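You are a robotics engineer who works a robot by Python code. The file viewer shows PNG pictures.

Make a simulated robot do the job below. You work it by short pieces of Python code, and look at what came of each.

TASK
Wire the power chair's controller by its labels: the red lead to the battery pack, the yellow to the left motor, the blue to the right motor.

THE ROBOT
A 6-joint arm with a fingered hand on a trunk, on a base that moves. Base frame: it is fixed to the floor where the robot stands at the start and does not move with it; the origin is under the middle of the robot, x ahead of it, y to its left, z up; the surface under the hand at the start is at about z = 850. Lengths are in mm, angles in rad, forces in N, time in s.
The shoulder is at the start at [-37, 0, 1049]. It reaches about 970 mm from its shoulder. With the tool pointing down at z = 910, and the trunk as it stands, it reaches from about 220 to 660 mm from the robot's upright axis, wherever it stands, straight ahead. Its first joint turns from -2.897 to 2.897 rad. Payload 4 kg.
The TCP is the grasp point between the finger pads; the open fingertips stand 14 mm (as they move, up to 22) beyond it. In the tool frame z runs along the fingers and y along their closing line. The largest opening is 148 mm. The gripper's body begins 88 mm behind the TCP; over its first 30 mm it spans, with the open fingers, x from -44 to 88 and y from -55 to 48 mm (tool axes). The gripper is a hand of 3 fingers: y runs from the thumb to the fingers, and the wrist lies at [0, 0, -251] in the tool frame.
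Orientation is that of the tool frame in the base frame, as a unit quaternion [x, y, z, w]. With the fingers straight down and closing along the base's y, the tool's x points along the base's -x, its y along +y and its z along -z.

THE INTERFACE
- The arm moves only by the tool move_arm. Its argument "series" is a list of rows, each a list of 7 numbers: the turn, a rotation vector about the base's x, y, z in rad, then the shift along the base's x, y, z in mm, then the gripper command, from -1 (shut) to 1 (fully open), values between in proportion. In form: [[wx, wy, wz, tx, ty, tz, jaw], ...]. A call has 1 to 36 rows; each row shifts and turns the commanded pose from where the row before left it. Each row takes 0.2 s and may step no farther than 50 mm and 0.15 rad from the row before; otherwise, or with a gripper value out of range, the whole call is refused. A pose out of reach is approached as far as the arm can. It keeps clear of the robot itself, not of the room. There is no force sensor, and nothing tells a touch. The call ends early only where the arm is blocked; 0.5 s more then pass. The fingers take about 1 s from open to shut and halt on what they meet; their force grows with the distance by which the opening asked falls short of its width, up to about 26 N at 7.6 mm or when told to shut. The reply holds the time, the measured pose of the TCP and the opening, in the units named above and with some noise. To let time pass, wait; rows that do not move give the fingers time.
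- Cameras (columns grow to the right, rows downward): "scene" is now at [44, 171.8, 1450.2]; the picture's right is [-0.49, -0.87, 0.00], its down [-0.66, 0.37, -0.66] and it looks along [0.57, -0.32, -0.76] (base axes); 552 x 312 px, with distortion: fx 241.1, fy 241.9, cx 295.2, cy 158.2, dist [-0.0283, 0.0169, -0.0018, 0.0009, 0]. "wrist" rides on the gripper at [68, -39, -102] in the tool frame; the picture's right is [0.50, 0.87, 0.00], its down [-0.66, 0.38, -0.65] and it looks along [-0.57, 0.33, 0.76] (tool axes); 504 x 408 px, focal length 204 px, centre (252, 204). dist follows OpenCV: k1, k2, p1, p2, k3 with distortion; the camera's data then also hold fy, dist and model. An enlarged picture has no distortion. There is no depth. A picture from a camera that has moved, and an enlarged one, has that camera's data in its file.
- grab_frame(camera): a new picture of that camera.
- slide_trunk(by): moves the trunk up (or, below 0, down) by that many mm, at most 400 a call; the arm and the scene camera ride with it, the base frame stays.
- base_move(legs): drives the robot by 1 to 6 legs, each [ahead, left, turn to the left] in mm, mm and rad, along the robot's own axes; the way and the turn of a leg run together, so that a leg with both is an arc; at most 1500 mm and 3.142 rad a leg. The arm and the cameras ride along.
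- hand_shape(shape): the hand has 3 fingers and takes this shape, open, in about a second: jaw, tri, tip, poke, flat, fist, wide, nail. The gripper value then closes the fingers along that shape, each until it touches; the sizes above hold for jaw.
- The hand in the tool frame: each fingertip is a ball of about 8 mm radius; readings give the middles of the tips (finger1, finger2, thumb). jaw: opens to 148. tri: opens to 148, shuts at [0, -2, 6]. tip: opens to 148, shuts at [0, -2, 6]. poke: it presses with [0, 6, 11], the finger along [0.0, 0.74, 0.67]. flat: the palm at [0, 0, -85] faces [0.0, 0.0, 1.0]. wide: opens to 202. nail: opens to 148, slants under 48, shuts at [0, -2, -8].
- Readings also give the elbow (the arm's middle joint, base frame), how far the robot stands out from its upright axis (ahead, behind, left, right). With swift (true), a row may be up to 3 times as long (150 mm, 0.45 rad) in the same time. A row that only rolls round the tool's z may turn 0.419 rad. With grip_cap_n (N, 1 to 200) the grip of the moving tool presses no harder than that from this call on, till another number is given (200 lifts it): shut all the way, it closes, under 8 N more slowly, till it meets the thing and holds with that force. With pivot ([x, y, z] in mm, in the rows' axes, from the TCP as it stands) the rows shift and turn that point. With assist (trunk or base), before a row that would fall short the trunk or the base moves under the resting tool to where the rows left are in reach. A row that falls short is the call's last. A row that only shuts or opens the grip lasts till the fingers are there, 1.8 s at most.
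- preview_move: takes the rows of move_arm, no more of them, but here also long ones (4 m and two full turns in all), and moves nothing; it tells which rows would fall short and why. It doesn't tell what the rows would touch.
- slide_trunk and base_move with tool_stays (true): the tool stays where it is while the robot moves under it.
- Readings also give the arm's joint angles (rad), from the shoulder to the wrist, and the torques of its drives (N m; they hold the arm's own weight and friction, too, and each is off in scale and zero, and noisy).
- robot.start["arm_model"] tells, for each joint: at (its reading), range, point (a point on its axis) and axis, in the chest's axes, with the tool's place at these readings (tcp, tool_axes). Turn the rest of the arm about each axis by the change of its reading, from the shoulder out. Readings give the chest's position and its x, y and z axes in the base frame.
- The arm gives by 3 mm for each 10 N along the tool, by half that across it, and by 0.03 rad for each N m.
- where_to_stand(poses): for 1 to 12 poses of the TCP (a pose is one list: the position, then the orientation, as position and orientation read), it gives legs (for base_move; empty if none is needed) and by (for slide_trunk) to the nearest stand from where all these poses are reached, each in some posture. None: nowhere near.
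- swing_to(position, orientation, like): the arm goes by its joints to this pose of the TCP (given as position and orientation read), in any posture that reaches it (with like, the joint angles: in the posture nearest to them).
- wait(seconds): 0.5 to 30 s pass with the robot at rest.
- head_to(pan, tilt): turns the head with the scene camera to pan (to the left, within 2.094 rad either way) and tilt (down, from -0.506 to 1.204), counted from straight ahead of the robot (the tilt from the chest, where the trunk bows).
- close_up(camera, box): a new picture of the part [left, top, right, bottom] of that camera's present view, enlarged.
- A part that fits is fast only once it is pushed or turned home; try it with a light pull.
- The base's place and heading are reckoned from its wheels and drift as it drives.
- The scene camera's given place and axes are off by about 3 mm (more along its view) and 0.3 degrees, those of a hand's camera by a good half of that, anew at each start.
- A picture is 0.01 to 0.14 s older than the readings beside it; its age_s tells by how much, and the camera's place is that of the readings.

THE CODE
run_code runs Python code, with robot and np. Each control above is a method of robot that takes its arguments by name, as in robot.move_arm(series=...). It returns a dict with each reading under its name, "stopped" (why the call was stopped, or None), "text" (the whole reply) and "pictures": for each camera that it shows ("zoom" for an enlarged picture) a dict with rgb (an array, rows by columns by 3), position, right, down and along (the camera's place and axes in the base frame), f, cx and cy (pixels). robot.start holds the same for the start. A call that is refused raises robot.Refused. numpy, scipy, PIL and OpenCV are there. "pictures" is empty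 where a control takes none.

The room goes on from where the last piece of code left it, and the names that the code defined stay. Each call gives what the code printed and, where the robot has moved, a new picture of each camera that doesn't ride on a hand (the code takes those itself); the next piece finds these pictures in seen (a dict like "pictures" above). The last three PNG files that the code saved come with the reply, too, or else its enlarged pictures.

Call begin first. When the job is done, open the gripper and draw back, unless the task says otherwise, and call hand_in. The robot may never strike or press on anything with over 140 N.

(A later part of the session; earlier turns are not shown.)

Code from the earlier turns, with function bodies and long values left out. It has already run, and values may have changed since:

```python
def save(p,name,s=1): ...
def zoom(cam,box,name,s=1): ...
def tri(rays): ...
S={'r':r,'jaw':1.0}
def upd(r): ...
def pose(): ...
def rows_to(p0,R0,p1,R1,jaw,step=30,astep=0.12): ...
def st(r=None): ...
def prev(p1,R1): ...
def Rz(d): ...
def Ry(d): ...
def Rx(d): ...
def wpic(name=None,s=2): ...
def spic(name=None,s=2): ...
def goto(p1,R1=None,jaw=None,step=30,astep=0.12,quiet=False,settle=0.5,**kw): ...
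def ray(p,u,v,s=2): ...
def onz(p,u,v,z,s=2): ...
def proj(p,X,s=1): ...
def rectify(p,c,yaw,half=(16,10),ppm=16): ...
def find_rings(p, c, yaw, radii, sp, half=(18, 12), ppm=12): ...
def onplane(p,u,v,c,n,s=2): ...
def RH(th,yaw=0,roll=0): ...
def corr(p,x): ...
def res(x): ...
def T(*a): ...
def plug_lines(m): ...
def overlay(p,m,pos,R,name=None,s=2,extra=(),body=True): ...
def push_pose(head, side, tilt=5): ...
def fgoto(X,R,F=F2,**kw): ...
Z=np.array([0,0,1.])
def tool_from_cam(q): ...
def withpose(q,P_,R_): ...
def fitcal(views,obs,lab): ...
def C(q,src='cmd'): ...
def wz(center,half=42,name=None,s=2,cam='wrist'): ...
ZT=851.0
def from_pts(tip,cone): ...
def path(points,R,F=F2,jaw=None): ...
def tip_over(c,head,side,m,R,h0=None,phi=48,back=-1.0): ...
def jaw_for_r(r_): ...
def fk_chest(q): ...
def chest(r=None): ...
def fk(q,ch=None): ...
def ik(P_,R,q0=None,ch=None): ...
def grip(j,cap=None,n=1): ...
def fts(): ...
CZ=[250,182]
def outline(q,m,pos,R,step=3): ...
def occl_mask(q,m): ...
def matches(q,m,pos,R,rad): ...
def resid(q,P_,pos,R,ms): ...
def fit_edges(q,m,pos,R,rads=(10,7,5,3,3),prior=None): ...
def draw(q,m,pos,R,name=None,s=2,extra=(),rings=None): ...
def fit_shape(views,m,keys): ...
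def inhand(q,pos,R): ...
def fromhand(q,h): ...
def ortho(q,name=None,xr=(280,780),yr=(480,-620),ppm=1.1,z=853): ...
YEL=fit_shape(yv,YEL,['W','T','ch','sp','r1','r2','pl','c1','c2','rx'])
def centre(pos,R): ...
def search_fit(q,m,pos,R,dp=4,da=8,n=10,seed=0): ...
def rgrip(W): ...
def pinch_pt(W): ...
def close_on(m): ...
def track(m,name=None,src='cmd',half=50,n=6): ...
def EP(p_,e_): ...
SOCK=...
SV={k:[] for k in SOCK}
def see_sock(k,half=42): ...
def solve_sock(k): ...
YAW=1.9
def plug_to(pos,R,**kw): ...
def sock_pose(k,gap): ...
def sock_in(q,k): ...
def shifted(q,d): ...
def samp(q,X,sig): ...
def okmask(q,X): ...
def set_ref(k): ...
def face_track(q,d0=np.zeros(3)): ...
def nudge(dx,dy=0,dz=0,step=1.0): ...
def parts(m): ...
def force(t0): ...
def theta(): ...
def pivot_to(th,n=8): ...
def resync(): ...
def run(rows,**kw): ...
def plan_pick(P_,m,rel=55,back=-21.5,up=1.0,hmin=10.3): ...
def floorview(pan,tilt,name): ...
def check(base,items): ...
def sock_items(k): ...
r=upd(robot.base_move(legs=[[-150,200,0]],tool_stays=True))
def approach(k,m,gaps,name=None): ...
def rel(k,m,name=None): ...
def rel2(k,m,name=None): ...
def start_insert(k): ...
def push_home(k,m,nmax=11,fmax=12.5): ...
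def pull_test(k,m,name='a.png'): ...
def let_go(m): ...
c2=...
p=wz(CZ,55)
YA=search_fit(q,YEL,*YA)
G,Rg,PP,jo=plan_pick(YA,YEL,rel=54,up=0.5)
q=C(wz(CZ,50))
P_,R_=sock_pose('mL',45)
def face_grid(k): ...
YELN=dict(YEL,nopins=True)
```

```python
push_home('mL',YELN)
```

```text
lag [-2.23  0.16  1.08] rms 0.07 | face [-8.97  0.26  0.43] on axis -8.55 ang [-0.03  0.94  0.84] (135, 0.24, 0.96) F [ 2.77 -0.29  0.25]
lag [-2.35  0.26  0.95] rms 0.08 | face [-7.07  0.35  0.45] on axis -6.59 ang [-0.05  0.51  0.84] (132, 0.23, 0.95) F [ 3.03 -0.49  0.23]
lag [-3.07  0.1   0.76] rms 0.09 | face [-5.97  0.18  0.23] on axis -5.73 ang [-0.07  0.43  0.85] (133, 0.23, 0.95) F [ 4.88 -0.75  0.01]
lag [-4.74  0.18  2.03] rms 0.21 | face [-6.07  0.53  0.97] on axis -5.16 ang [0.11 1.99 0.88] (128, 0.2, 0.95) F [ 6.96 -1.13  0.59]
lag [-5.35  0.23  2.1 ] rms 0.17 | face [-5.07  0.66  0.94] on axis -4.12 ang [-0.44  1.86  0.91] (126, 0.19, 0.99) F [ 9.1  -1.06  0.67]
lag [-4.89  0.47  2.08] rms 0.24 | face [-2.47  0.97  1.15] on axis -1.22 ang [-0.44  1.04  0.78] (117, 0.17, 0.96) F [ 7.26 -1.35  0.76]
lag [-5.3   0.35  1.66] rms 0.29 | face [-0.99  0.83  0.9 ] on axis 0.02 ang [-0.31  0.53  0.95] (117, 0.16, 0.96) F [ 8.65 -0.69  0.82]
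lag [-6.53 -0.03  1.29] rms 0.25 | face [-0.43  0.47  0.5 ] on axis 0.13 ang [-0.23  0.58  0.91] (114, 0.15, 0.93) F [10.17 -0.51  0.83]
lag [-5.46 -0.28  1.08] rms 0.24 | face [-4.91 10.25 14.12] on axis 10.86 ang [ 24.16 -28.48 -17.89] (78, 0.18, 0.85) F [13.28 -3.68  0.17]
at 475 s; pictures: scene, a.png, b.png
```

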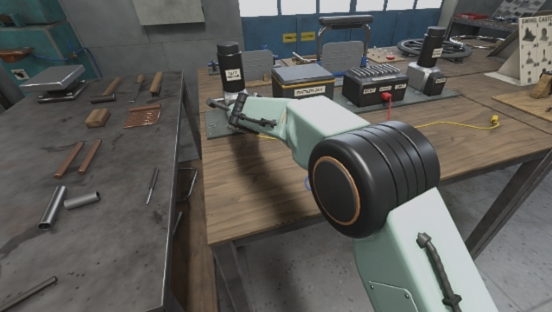

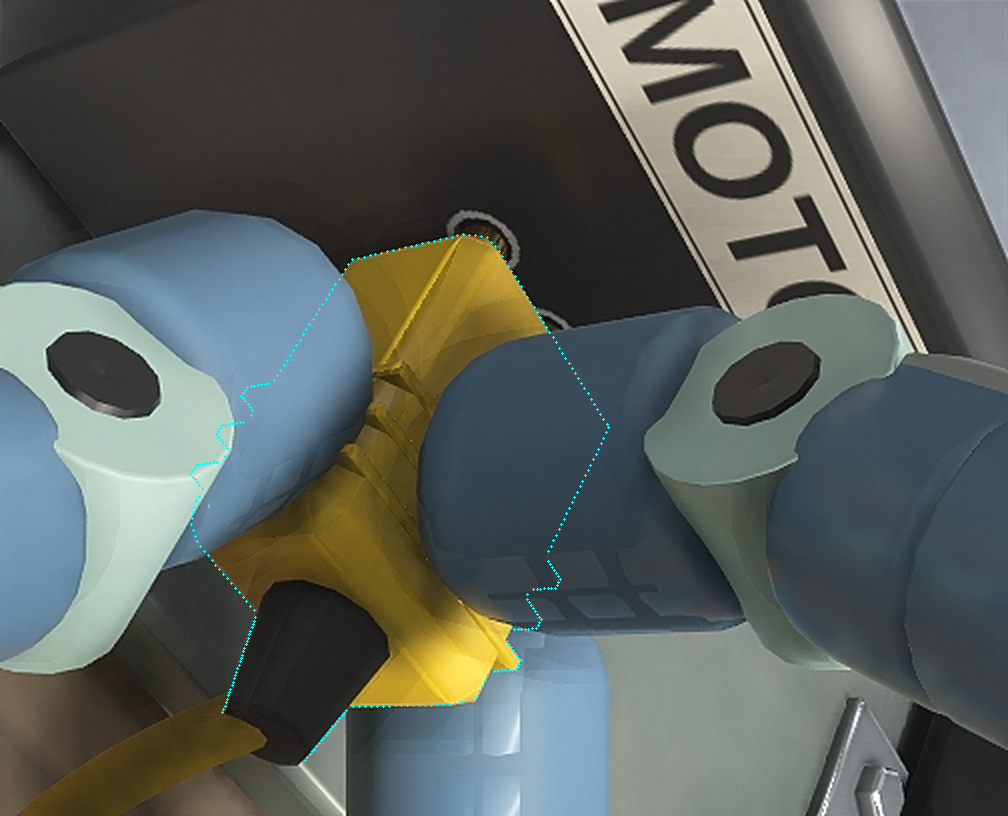

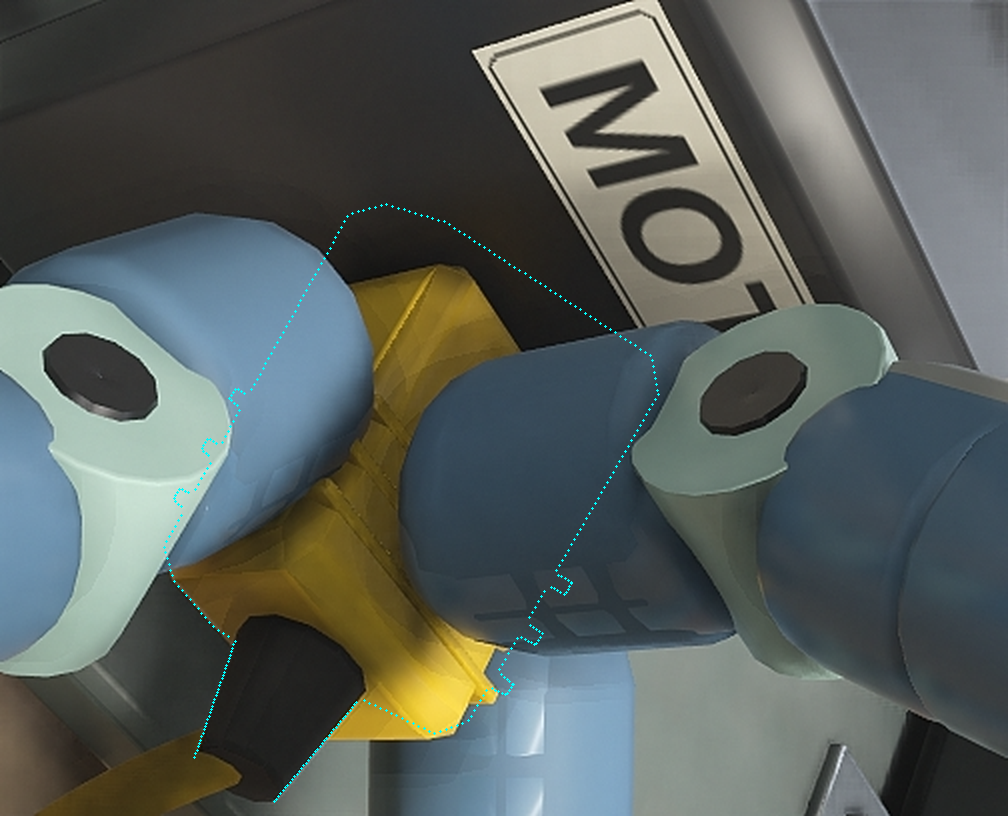

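```python
def rel2(k,m,name=None):
    p=wz((256,178),56); q=C(p); lag=(tool_from_cam(p)[0]+p['tcp'][0])/2-p['cmd'][0]-S['bias']
    best=min([face_track(q,d0) for d0 in (S['d'],lag)],key=lambda t:t[1]); d,e_,n=best; S['d']=d; q=shifted(q,d)
    Rs=Rz(YAW); c=SOCK[k]['c']
    inits=[fromhand(q,S['hh'])]+([(c+Rs.apply([S.get('depth',0),0,0]),Rs)] if m.get('nopins') else [])
    pos,R,inf=max([fit_edges(q,m,*i,rads=(10,7,5,3,3)) for i in inits],key=lambda t:t[2][0]*t[2][2]); S['hh']=inhand(q,pos,R)
    f_=Rs.inv().apply(pos-c); v=Rs.inv().apply(pos-q['position']); v/=np.linalg.norm(v)
    t=-(f_[1:]@v[1:])/(v[1:]@v[1:]); F=force(S['t0']); S['depth']=min(0,f_[0]+t*v[0])
    print('lag',Rs.inv().apply(d),'rms',round(e_,2),'| face',f_,'on axis %.2f'%(f_[0]+t*v[0]),'ang',(Rs.inv()*R).as_euler('ZYX',degrees=True),inf,'F',F)
    if name: draw(q,m,pos,R,name)
    return f_,F
rel2('mL',YELN,'c.png')
pull_test('mL',YELN); let_go(YEL)
```

```text
lag [-5.46 -0.28  1.08] rms 0.26 | face [ 0.62 -0.27 -0.29] on axis 0.30 ang [0.17 0.72 0.84] (106, 0.16, 0.95) F [13.28 -3.68  0.17]
pull: lag [ 1.61 -0.42  0.86] rms 0.32 | face [ 0.42 -0.25 -0.19] on axis 0.18 ang [-0.07  0.2   0.59] (105, 0.21, 0.94) F [-3.05 -2.52 -1.75]
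press: lag [-7.65  0.6   3.11] rms 0.2 | face [-1.26  0.93  1.14] on axis -0.07 ang [-0.3   0.61  0.74] (121, 0.26, 0.95) F [11.74 -1.55 -0.75]
rest: lag [-1.29  0.4   2.32] rms 0.26 | face [-1.11  0.76  0.95] on axis -0.10 ang [-0.31  0.3   0.77] (119, 0.2, 0.94) F [-0.33 -0.71 -1.51]
w 31.7 r [23.05 24.12 24.1 ] z [5.3 5.8 5. ]
at [630.6 346.1 952.9] err [ 1.42 -1.27  2.95] [0.17 0.01 0.04] j [-0.272, 0.38, 0.0, 1.274, -1.045, 0.286, 2.119] w 31.7
at 496 s; pictures: scene, c.png, a.png, b.png
```

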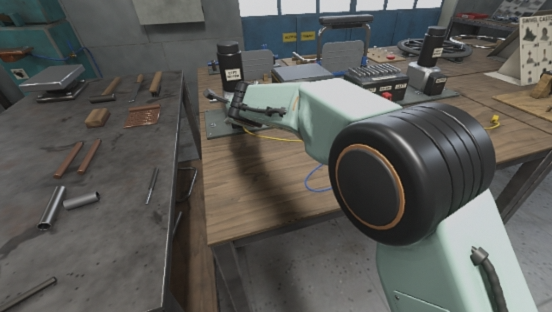

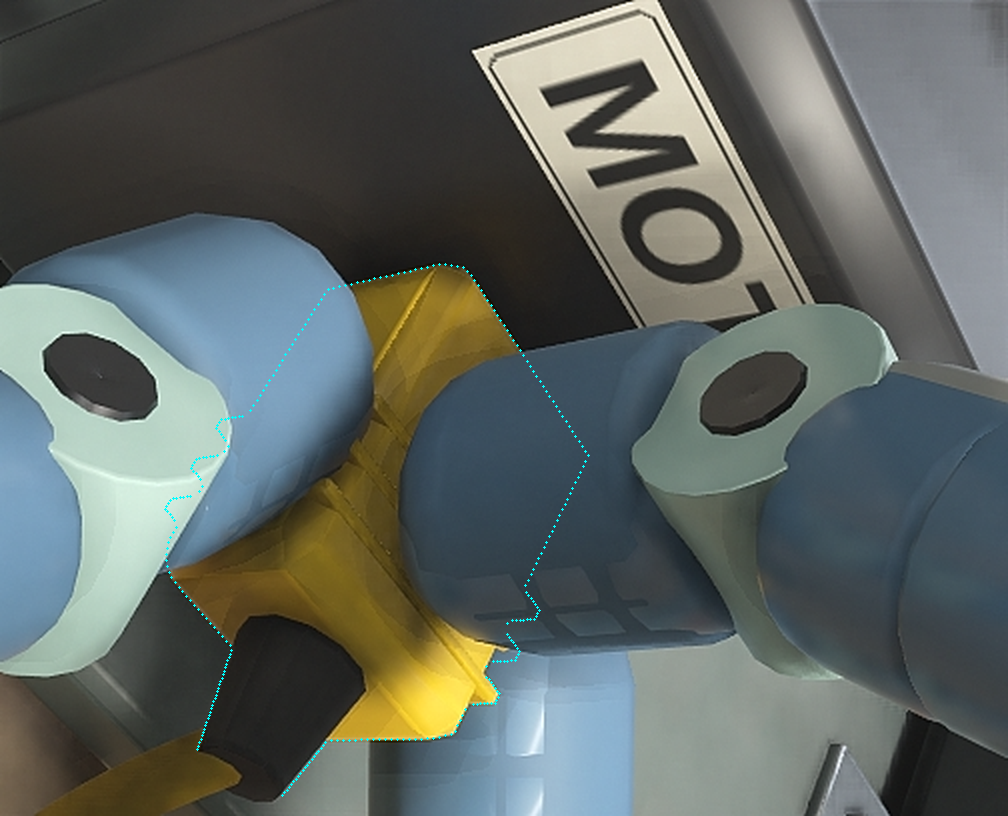

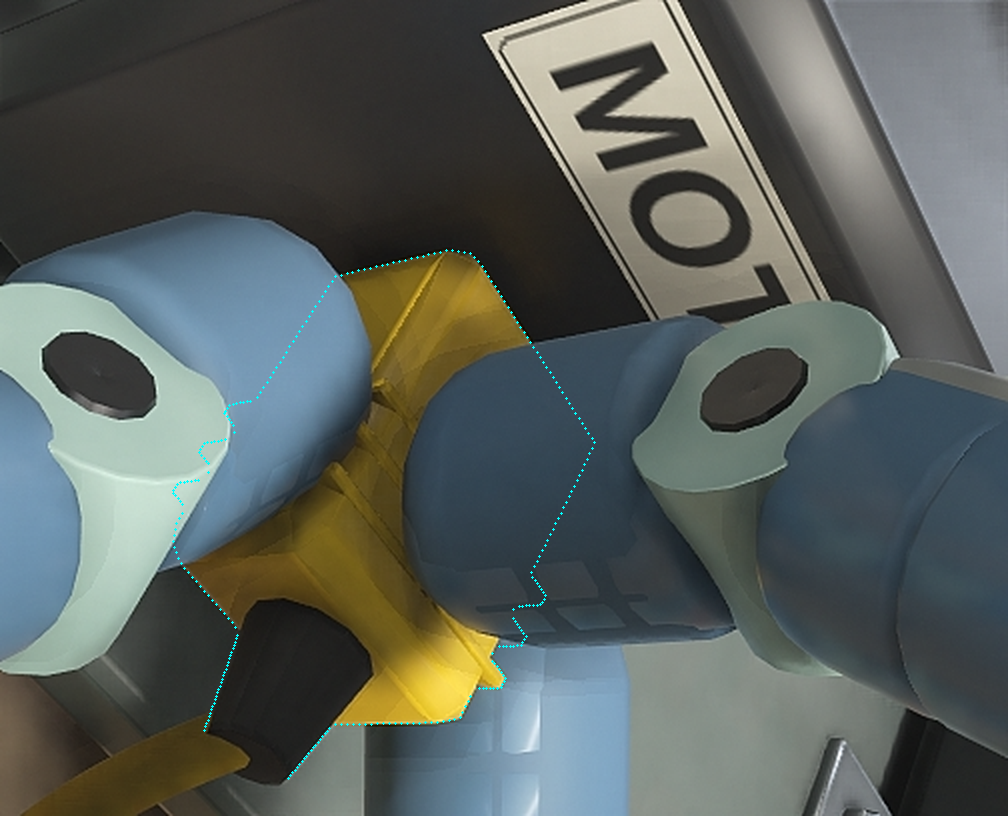

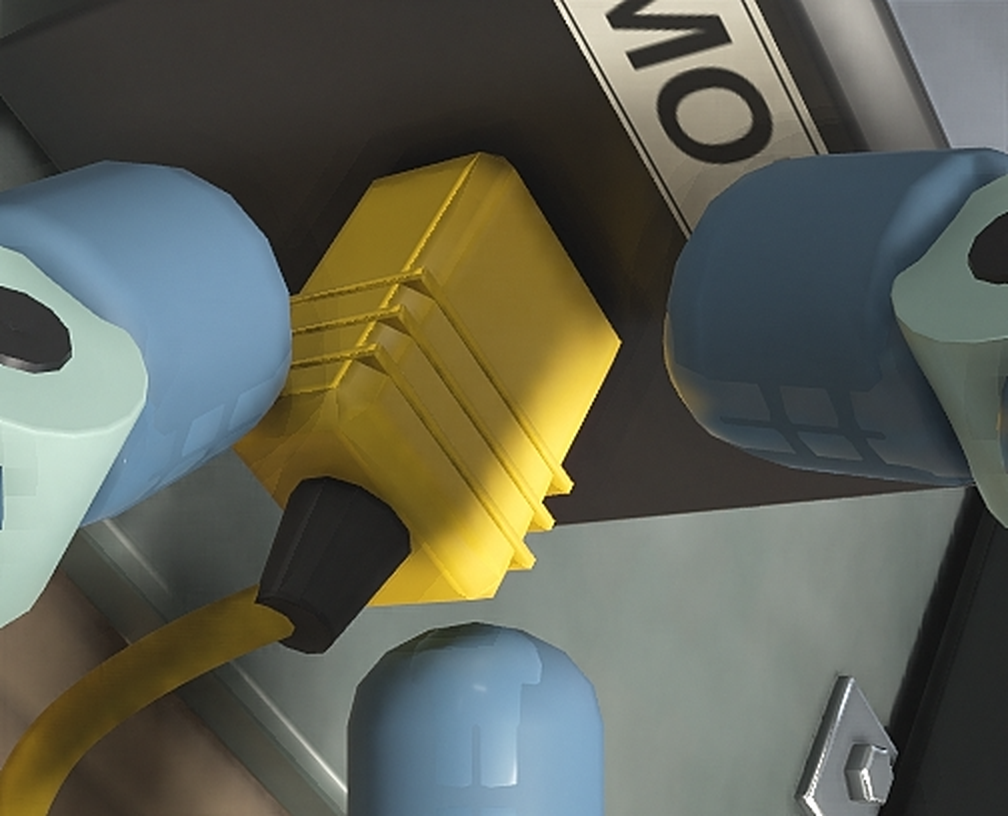

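```python
goto([560,330,1000],RH(45,2),step=15)
goto([430,330,1130],RH(15,10),jaw=1)
r=upd(robot.base_move(legs=[[100,-540,0]])); print(r['text']); upd(robot.wait(seconds=0.5)); resync()
```

```text
at [ 562.3  329.8 1003. ] err [ 2.3 -0.2  3. ] [-0.    0.14 -0.23] j [-0.265, 0.267, 0.0, 1.129, -0.305, 0.752, 1.395] w 31.7
PROBLEM time_s: 499.7
position: [462.9, 329.2, 1101.4]
orientation: [0.927, 0.32, 0.189, 0.04]
width: 146.3
shape: jaw
fingertips: [[70.7, 41.5, 6.1], [-70.8, 40.7, 6.6], [-0.1, -82.3, 5.7]]
joint angles: [-0.283, 0.513, 0.0, 0.208, -0.126, 1.798, 1.121]
joint torques: [-2.52, -14.76, -0.25, -2.87, -0.07, -0.33, 0.04]
elbow: [114.6, 261.5, 1102.2]
out of reach, approached as far as the arm can: row 6 (row 6: the arm is stretched; short by 18.0 mm and 0.052 rad)
joints allow a turn about the tool's z of: [1.745, -4.014]
trunk travel left (down, up): [-7.0, 310.0]
robot x, y, heading: [-153.8, 197.1, 0.0]
stands out: [702.0, 308.0, 356.0, 260.0]
chest position: [-191.0, 199.9, 861.6]
chest axes: [[0.97, 0.004, -0.2431], [-0.0041, 1.0, -0.0001], [0.2431, 0.0011, 0.97]]
head pan, tilt: [-0.3, 0.648]
Traceback (most recent call last):
  File "code74", line 3, in <module>
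    goto([430,330,1130],RH(15,10),jaw=1)
    ~~~~^^^^^^^^^^^^^^^^^^^^^^^^^^^^^^^^
  File "code8", line 8, in goto
    r=run(rows_to(p0,R0_,p1,R1,S['jaw'],step,astep),**kw)
  File "code57", line 12, in run
    print('PROBLEM',r['text']); r['stopped']=r['stopped'] or 'short'; raise RuntimeError('move fell short')
                                                                      ^^^^^^^^^^^^^^^^^^^^^^^^^^^^^^^^^^^^^
RuntimeError: move fell short
at 500 s; pictures: scene
```

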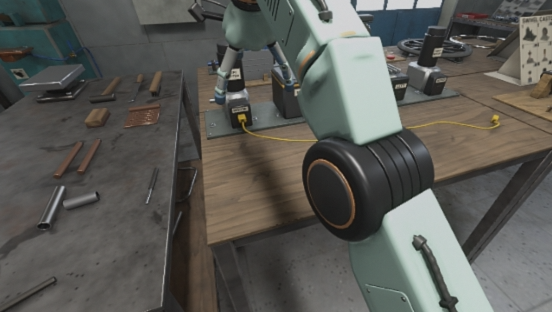

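```python
resync()
goto([330,330,1060],RH(20,10))
r=upd(robot.base_move(legs=[[120,-540,0]])); print(r['text']); upd(robot.wait(seconds=0.5)); resync()
upd(robot.head_to(pan=-0.35,tilt=0.75))
q=wz([276,140],200,'a.png',cam='scene'); wpic('b.png');
```

```text
resync [ 461.48  329.05 1100.4 ]
at [ 329.2  328.6 1060.3] err [-0.8 -1.4  0.3] [ 0.1   0.16 -0.09] j [-0.374, -0.106, 0.0, 1.339, -0.152, 1.339, 1.237] w 146.3
time_s: 507.2
position: [449.7, -213.7, 1059.9]
orientation: [0.925, 0.339, 0.17, 0.028]
width: 146.3
shape: jaw
fingertips: [[70.7, 41.5, 6.1], [-70.8, 40.7, 6.6], [-0.1, -82.3, 5.7]]
joint angles: [-0.374, -0.106, 0.0, 1.337, -0.152, 1.339, 1.237]
joint torques: [-1.78, -8.35, -0.26, -4.27, -0.08, -0.34, 0.05]
elbow: [49.2, -349.6, 1222.5]
trunk travel left (down, up): [-7.0, 310.0]
robot x, y, heading: [-28.3, -348.6, 0.015]
stands out: [570.0, 308.0, 357.0, 260.0]
chest position: [-71.5, -348.5, 861.2]
chest axes: [[0.9699, 0.0139, -0.2431], [-0.0144, 0.9999, -0.0002], [0.2431, 0.0037, 0.97]]
head pan, tilt: [-0.3, 0.648]
resync [ 448.81 -214.3  1060.  ]
at 509 s; pictures: scene, a.png, b.png
```

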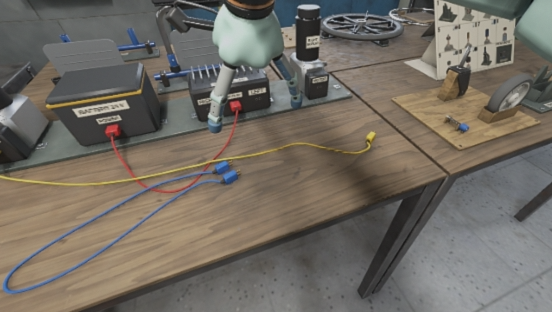

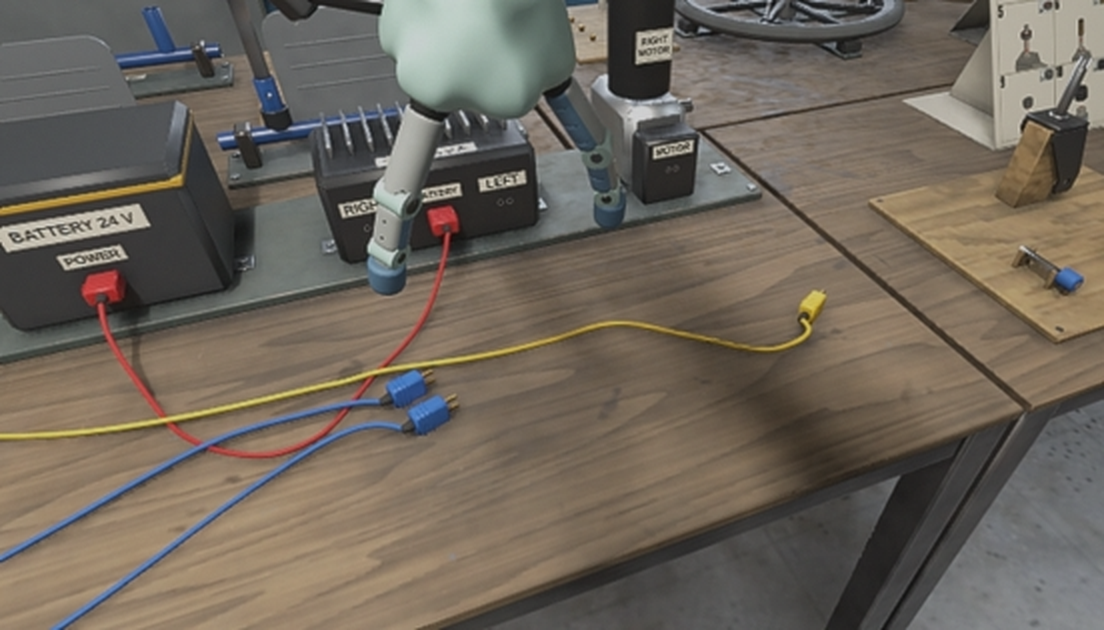

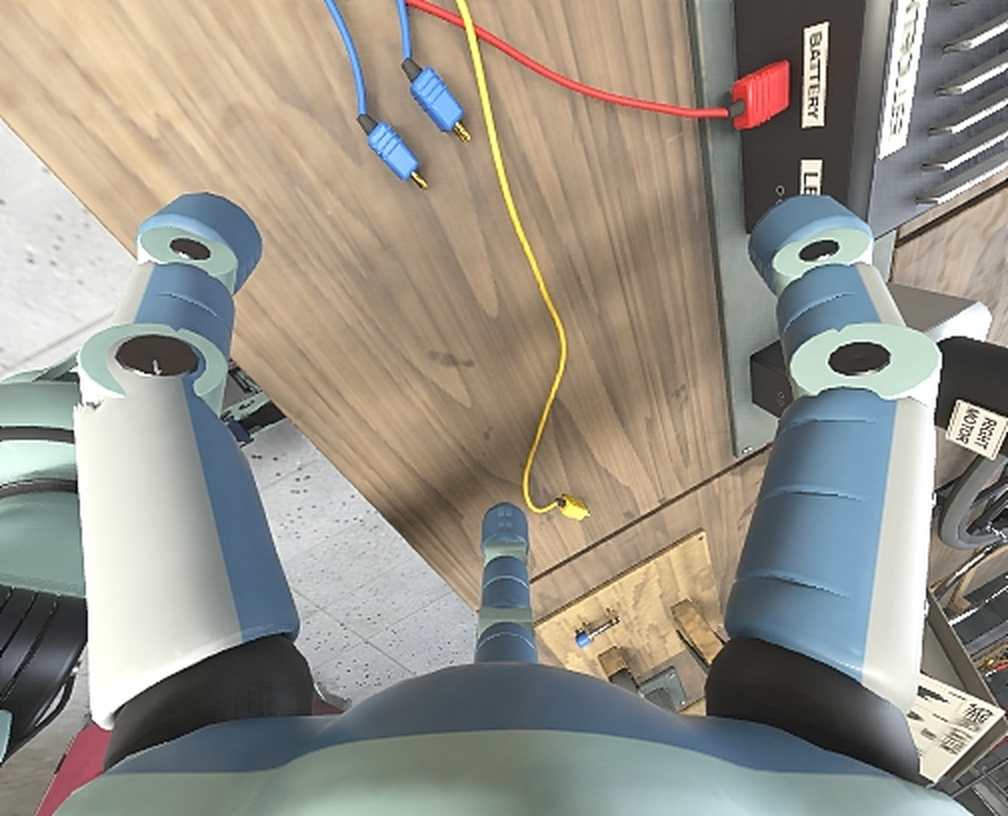

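```python
q=C(wz([286,254],42)); X=onz(q,504,408,ZT+8); print(X)
goto([X[0]+10,X[1]+30,970],RH(15,-30))
p=wz(X,50,'a.png'); wpic('b.png');
```

```text
[ 479.4  -525.76  859.  ]
at [ 491.7 -495.9  971. ] err [ 2.3  -0.14  1.  ] [-0.11 -0.1   0.22] j [0.311, 0.049, 0.0, 1.367, 0.01, 1.236, 1.288] w 146.3
at 512 s; pictures: scene, a.png, b.png
```

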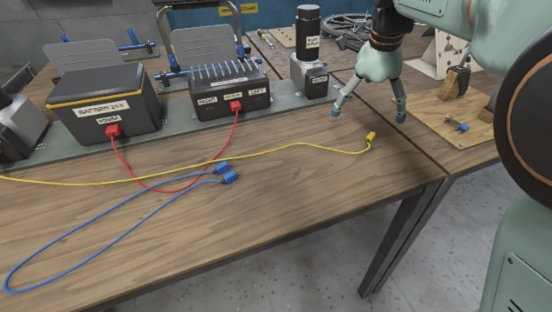

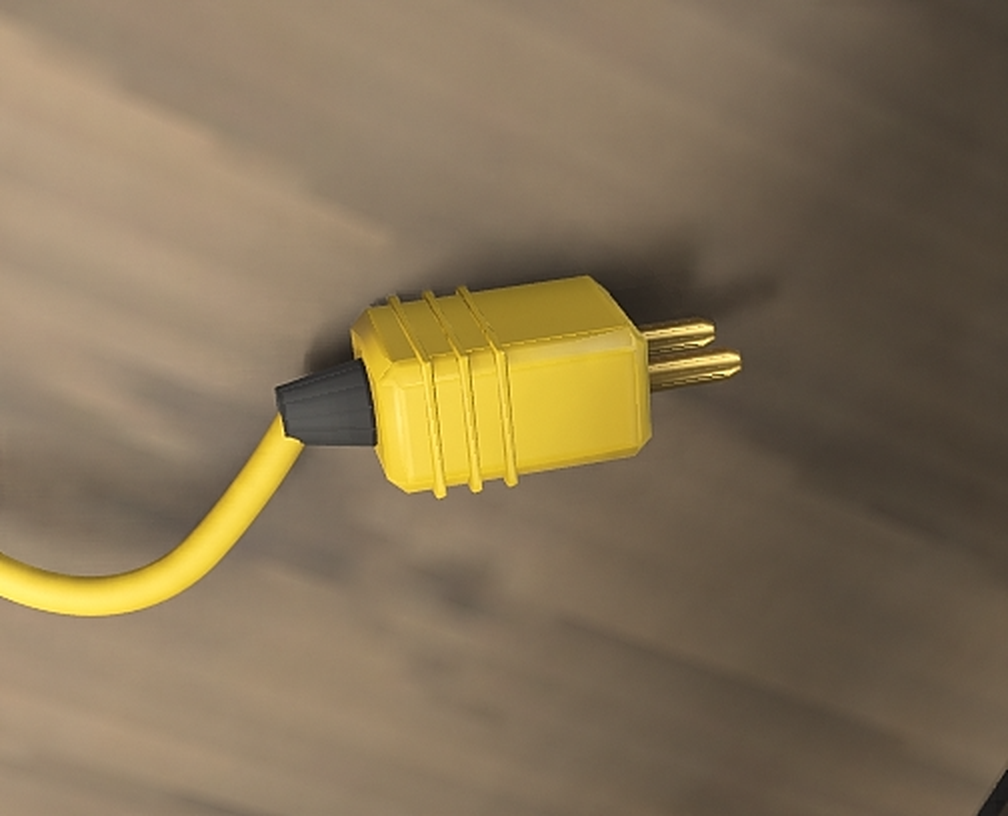

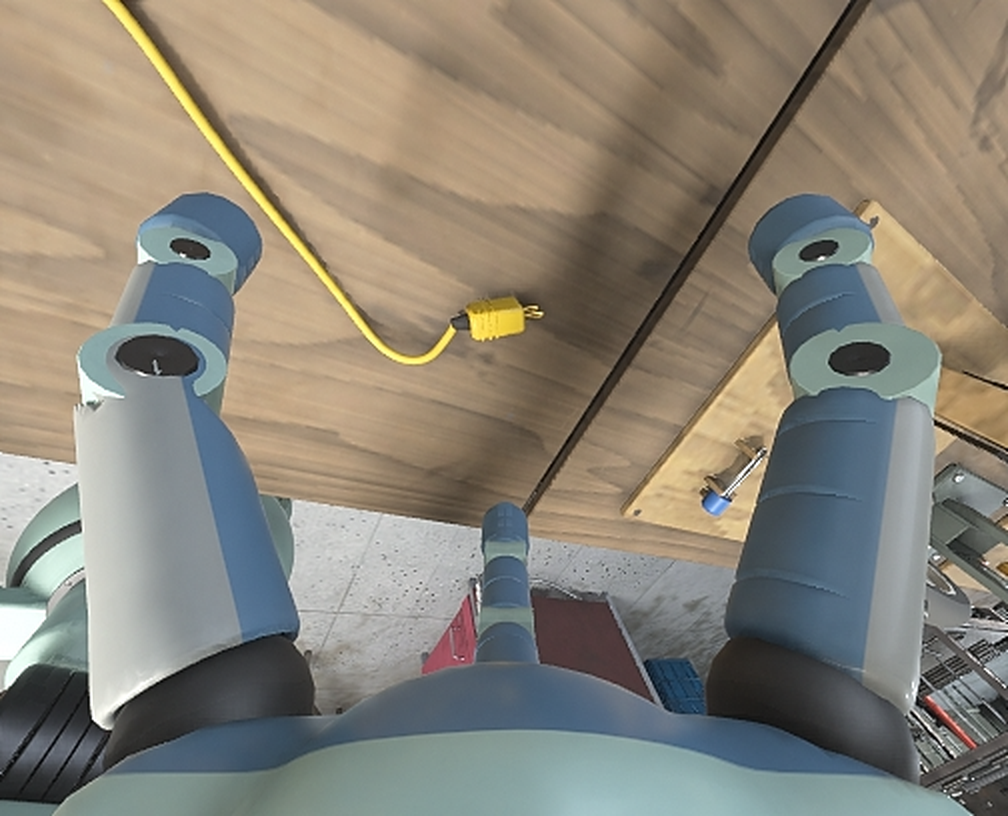

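```python
q=C(p); t=(onz(q,740,362,ZT+16)+onz(q,715,330,ZT+6))/2; cn=onz(q,281,412,ZT+11); c,h=from_pts(t,cn); R=Rz(h)*Rx(90)
YB=search_fit(q,YEL,t-R.apply([12,0,0]),R)
cB,hB=centre(*YB); cB[2]=YB[0][2]-10.9; print(cB,hB)
Rp=push_pose(hB,1,3); pts=tip_over(cB,hB,-1,YEL,Rp,phi=78,h0=18)
fgoto(pts[0]+Z*35,Rp,step=15)
q=C(wz(cB+Z*11,50)); YB=search_fit(q,YEL,*YB); cB,hB=centre(*YB); cB[2]=YB[0][2]-10.9; pts=tip_over(cB,hB,-1,YEL,Rp,phi=78,h0=18)
fgoto(pts[0],Rp,step=6)
path(pts[1:9],Rp); wz(cB+Z*11,60,'a.png')
path(pts[9:],Rp)
goto(S['cp']+Z*35,step=5); p=wz(cB+Z*11+Rz(hB).apply([0,-18,0]),60,'b.png'); wpic('c.png');
```

```text
len 51.36632408982391 head -57.30952479285204 centre [ 481.73 -522.67  862.  ]
fit [ 489.18 -536.16  859.8 ] [-57.07   0.52  90.36] (256, 0.22, 0.85)
[ 481.02 -523.57  848.9 ] -57.070353105184424
at [ 567.9 -467.6  908.7] err [ 3.02  0.46 -0.48] [-0.08  0.03  0.05] j [0.258, 0.438, 0.0, 0.899, 0.099, 1.531, 1.279] w 146.3
fit [ 488.79 -536.39  862.32] [-57.81   0.67  89.6 ] (305, 0.34, 0.87)
at [ 566.6 -467.5  877.3] err [1.79 0.88 0.6 ] [-0.08  0.03  0.17] j [0.255, 0.431, 0.0, 1.002, 0.099, 1.433, 1.274] w 146.3
at [ 530.6 -489.3  925.1] err [1.24 1.4  1.1 ] [-0.08  0.03  0.05] j [0.323, 0.332, 0.0, 1.044, 0.117, 1.499, 1.213] w 146.3
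at 523 s; pictures: scene, a.png, b.png, c.png
```

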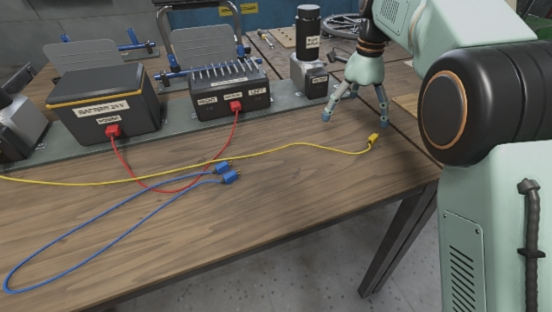

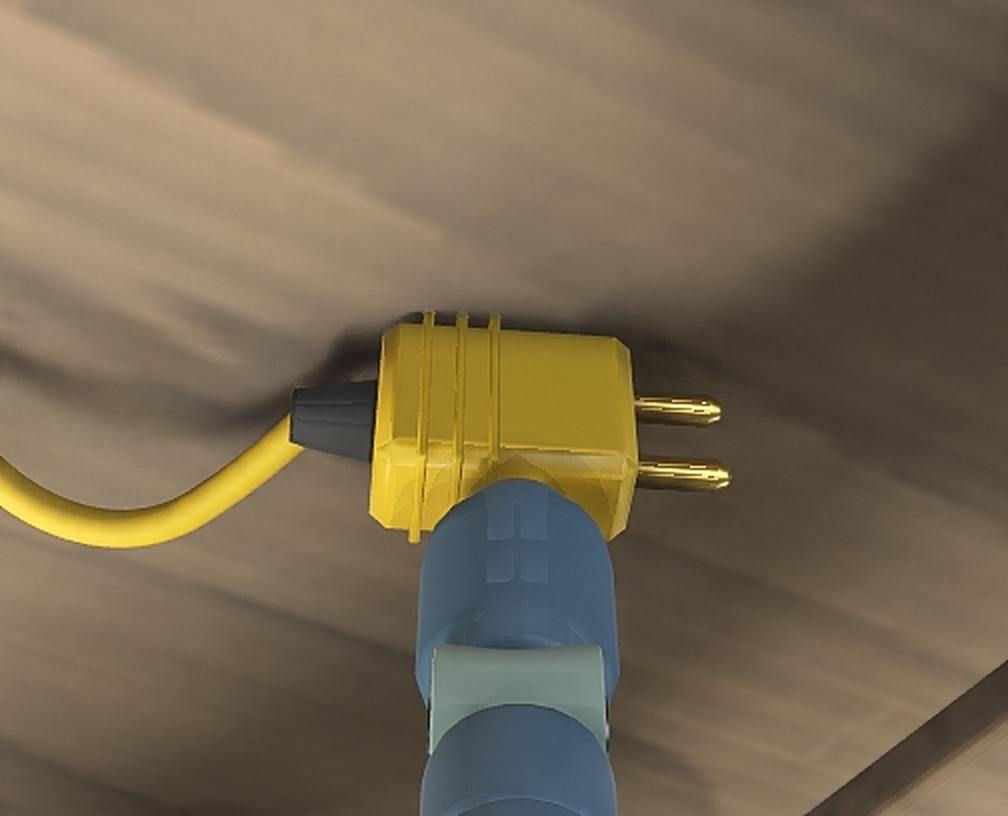

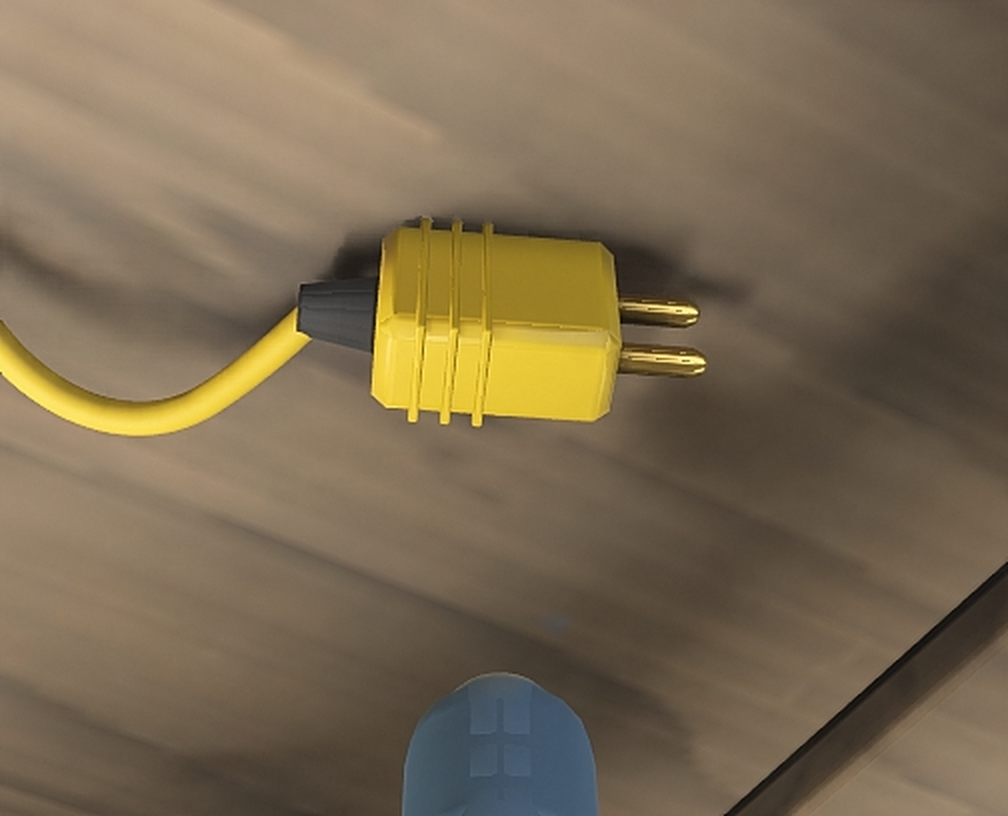

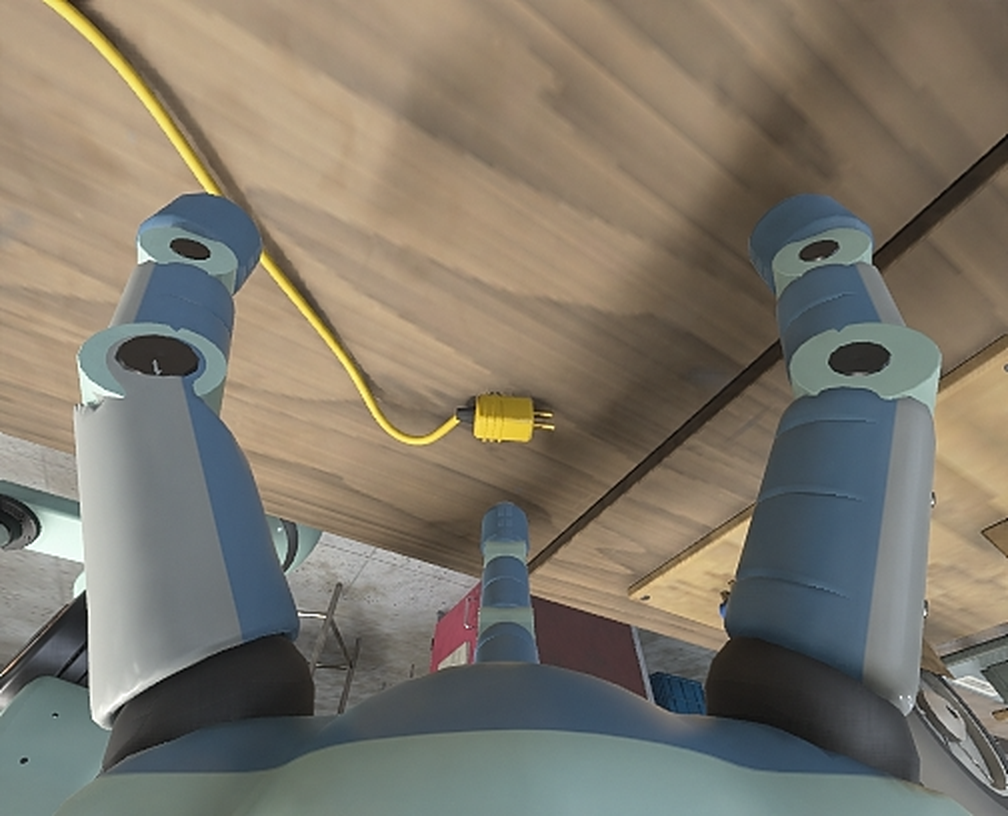

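```python
q=C(p); t=(onz(q,706,362,ZT+16)+onz(q,699,313,ZT+6))/2; cn=onz(q,299,307,ZT+11); c,h=from_pts(t,cn); R=Rz(h)*Rx(90)
YB=search_fit(q,YEL,t-R.apply([12,0,0]),R)
def plan_edge(P_,m,th=45,back=-19,up=1.5):
    pos,R=P_; d=R.apply([1,0,0]); yaw=np.degrees(np.arctan2(d[1],d[0]))
    return pos+d*back+Z*up,RH(th,yaw),pinch_pt(m['T']),jaw_for_r(rgrip(m['T'])+9)
G,Rg,PP,jo=plan_edge(YB,YEL); print(G,ik(G-Rg.apply(PP),Rg))
goto(S['cp']+Z*20,jaw=jo)
fgoto(G+Z*60,Rg,PP); fgoto(G+Z*18,Rg,PP,step=10)
p=wz(CZ,55); q=C(p); YB=search_fit(q,YEL,*YB); draw(q,YEL,*YB,'a.png')
G,Rg,PP,jo=plan_edge(YB,YEL); fgoto(G,Rg,PP,step=3)
grip(jaw_for_r(rgrip(15)+1.5),8); grip(jaw_for_r(rgrip(15)-1.5),12)
q=C(wz(CZ,50)); S['hh']=inhand(q,*YB); track(YEL,'b.png');
```

```text
len 51.57864709193522 head -63.05335590531991 centre [ 475.24 -525.31  862.  ]
fit [ 480.96 -539.32  860.92] [-63.74   0.75  89.88] (283, 0.26, 0.91)
[ 472.55 -522.28  862.67] (array([ 0.06,  0.  ,  0.  ,  1.91, -0.98,  0.83,  2.76]), np.float64(3.74037613635715e-13))
at [ 529.6 -490.5  944.2] err [0.24 0.2  0.2 ] [ 0.04 -0.08  0.05] j [0.326, 0.339, 0.0, 0.976, 0.117, 1.56, 1.216] w 88.0
at [ 473.7 -523.   932.6] err [0.65 0.3  1.02] [ 0.24 -0.08  0.12] j [0.059, -0.061, 0.0, 1.81, -0.869, 0.918, 2.588] w 29.2
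at [ 473.4 -522.2  890.4] err [0.35 1.1  0.82] [ 0.21 -0.05  0.22] j [0.058, -0.023, 0.0, 1.887, -0.946, 0.848, 2.707] w 29.2
fit [ 482.22 -534.28  867.21] [-68.31   7.22  88.77] (242, 0.44, 0.79)
at [ 475.8 -517.3  879.7] err [ 0.13  0.52 -0.31] [-0.17  0.06 -0.06] j [0.023, 0.031, 0.0, 1.845, -0.951, 0.932, 2.798] w 29.2
w 17.3 r [ 6.64 15.12 14.2 ] z [2.2 4.9 4.8] [475.9, -517.3, 879.7]
w 15.3 r [ 4.39 16.17 14.3 ] z [1.4 5.3 5.1] [475.8, -517.1, 879.8]
fit [ 484.21 -535.57  865.68] [-67.6    5.43  86.68] (223, 0.49, 0.67)
  pinch in plug [-21.76   3.11   2.12] r [ 4.39 16.17 14.3 ]
at 534 s; pictures: scene, a.png, b.png
```

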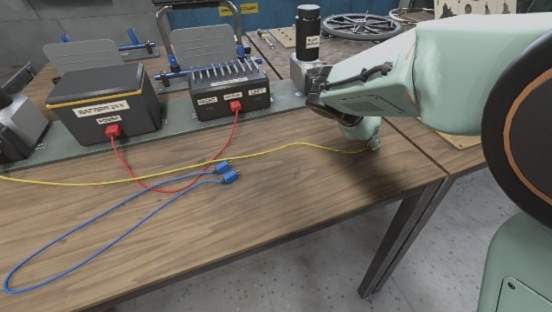

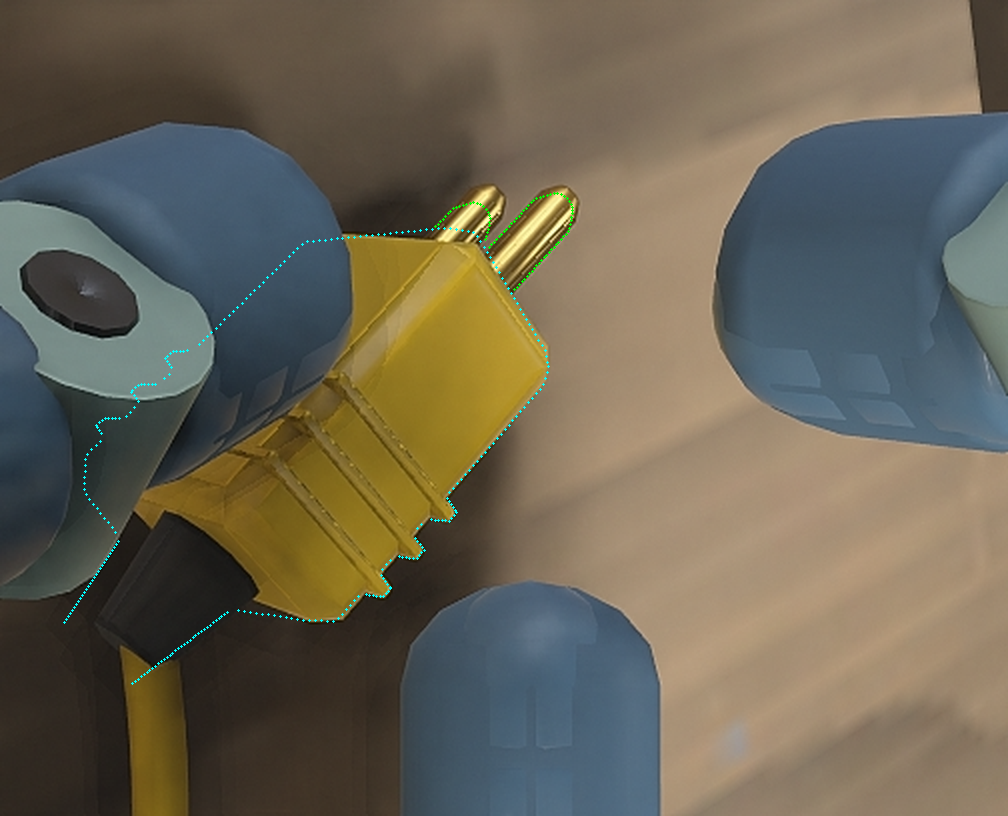

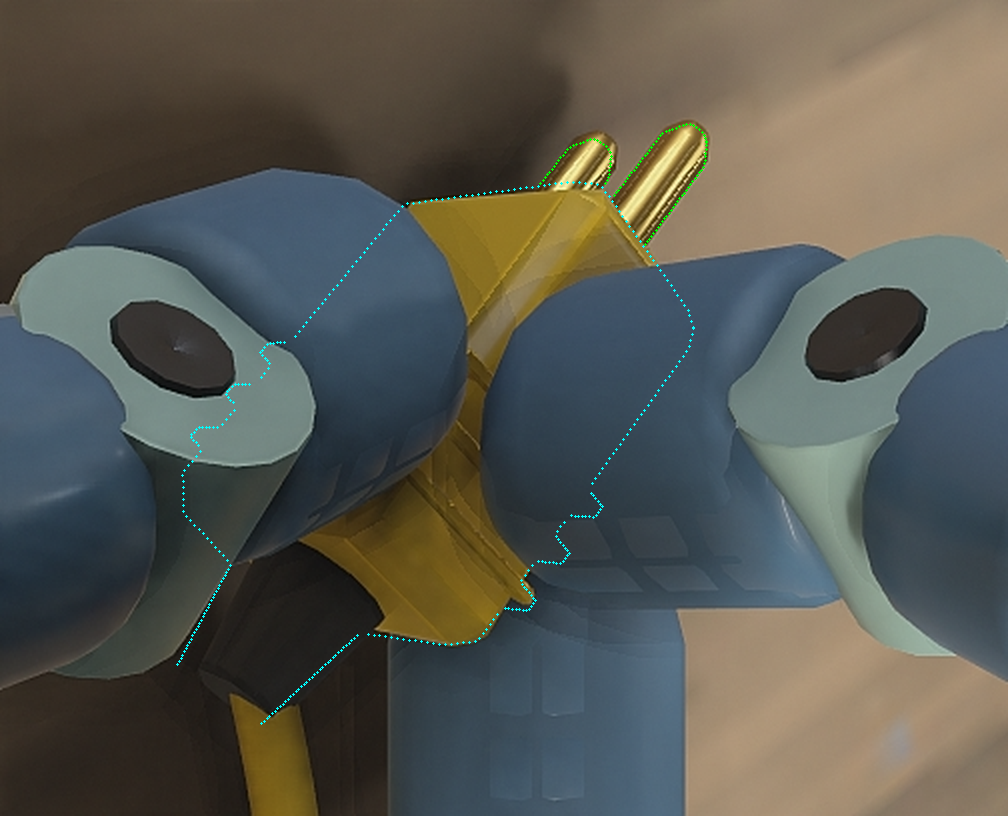

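```python
goto(S['cp']+Z*15,step=5)
goto(S['cp']+[105,0,0],step=10)
spic('a.png')
goto(S['cp']-Z*14.5,step=4)
grip(jo); wz(CZ,55,'b.png')
goto(S['cp']+Z*70,step=8)
X=G+[105,0,-8]
goto([X[0]-40,X[1]+10,990],RH(15,-10),jaw=1)
p=wz(X,50,'c.png')
```

```text
at [ 476.7 -516.6  893.6] err [ 1.03  1.22 -1.41] [-0.24  0.07 -0.19] j [0.023, 0.014, 0.0, 1.82, -0.929, 0.956, 2.756] w 13.9
at [ 581.1 -516.6  895.9] err [0.43 1.22 0.89] [-0.24  0.07 -0.19] j [0.021, 0.281, 0.0, 1.408, -0.857, 1.051, 2.625] w 13.6
at [ 580.5 -515.2  881.1] err [-0.17  2.62  0.59] [-0.24  0.07 -0.19] j [0.019, 0.293, 0.0, 1.431, -0.873, 1.026, 2.656] w 13.8
w 30.7 r [21.58 22.29 24.5 ] z [6.8 6.  6.6] [580.5, -515.1, 881.2]
at [ 581.8 -516.4  950.7] err [1.13 1.42 0.19] [-0.14  0.03 -0.16] j [0.021, 0.251, 0.0, 1.295, -0.801, 1.147, 2.505] w 31.4
at [ 540.5 -505.3  990.1] err [0.25 1.47 0.1 ] [ 0.02 -0.17 -0.23] j [0.354, 0.208, 0.0, 1.08, 0.124, 1.358, 0.895] w 147.2
at 548 s; pictures: scene, a.png, b.png, c.png
```

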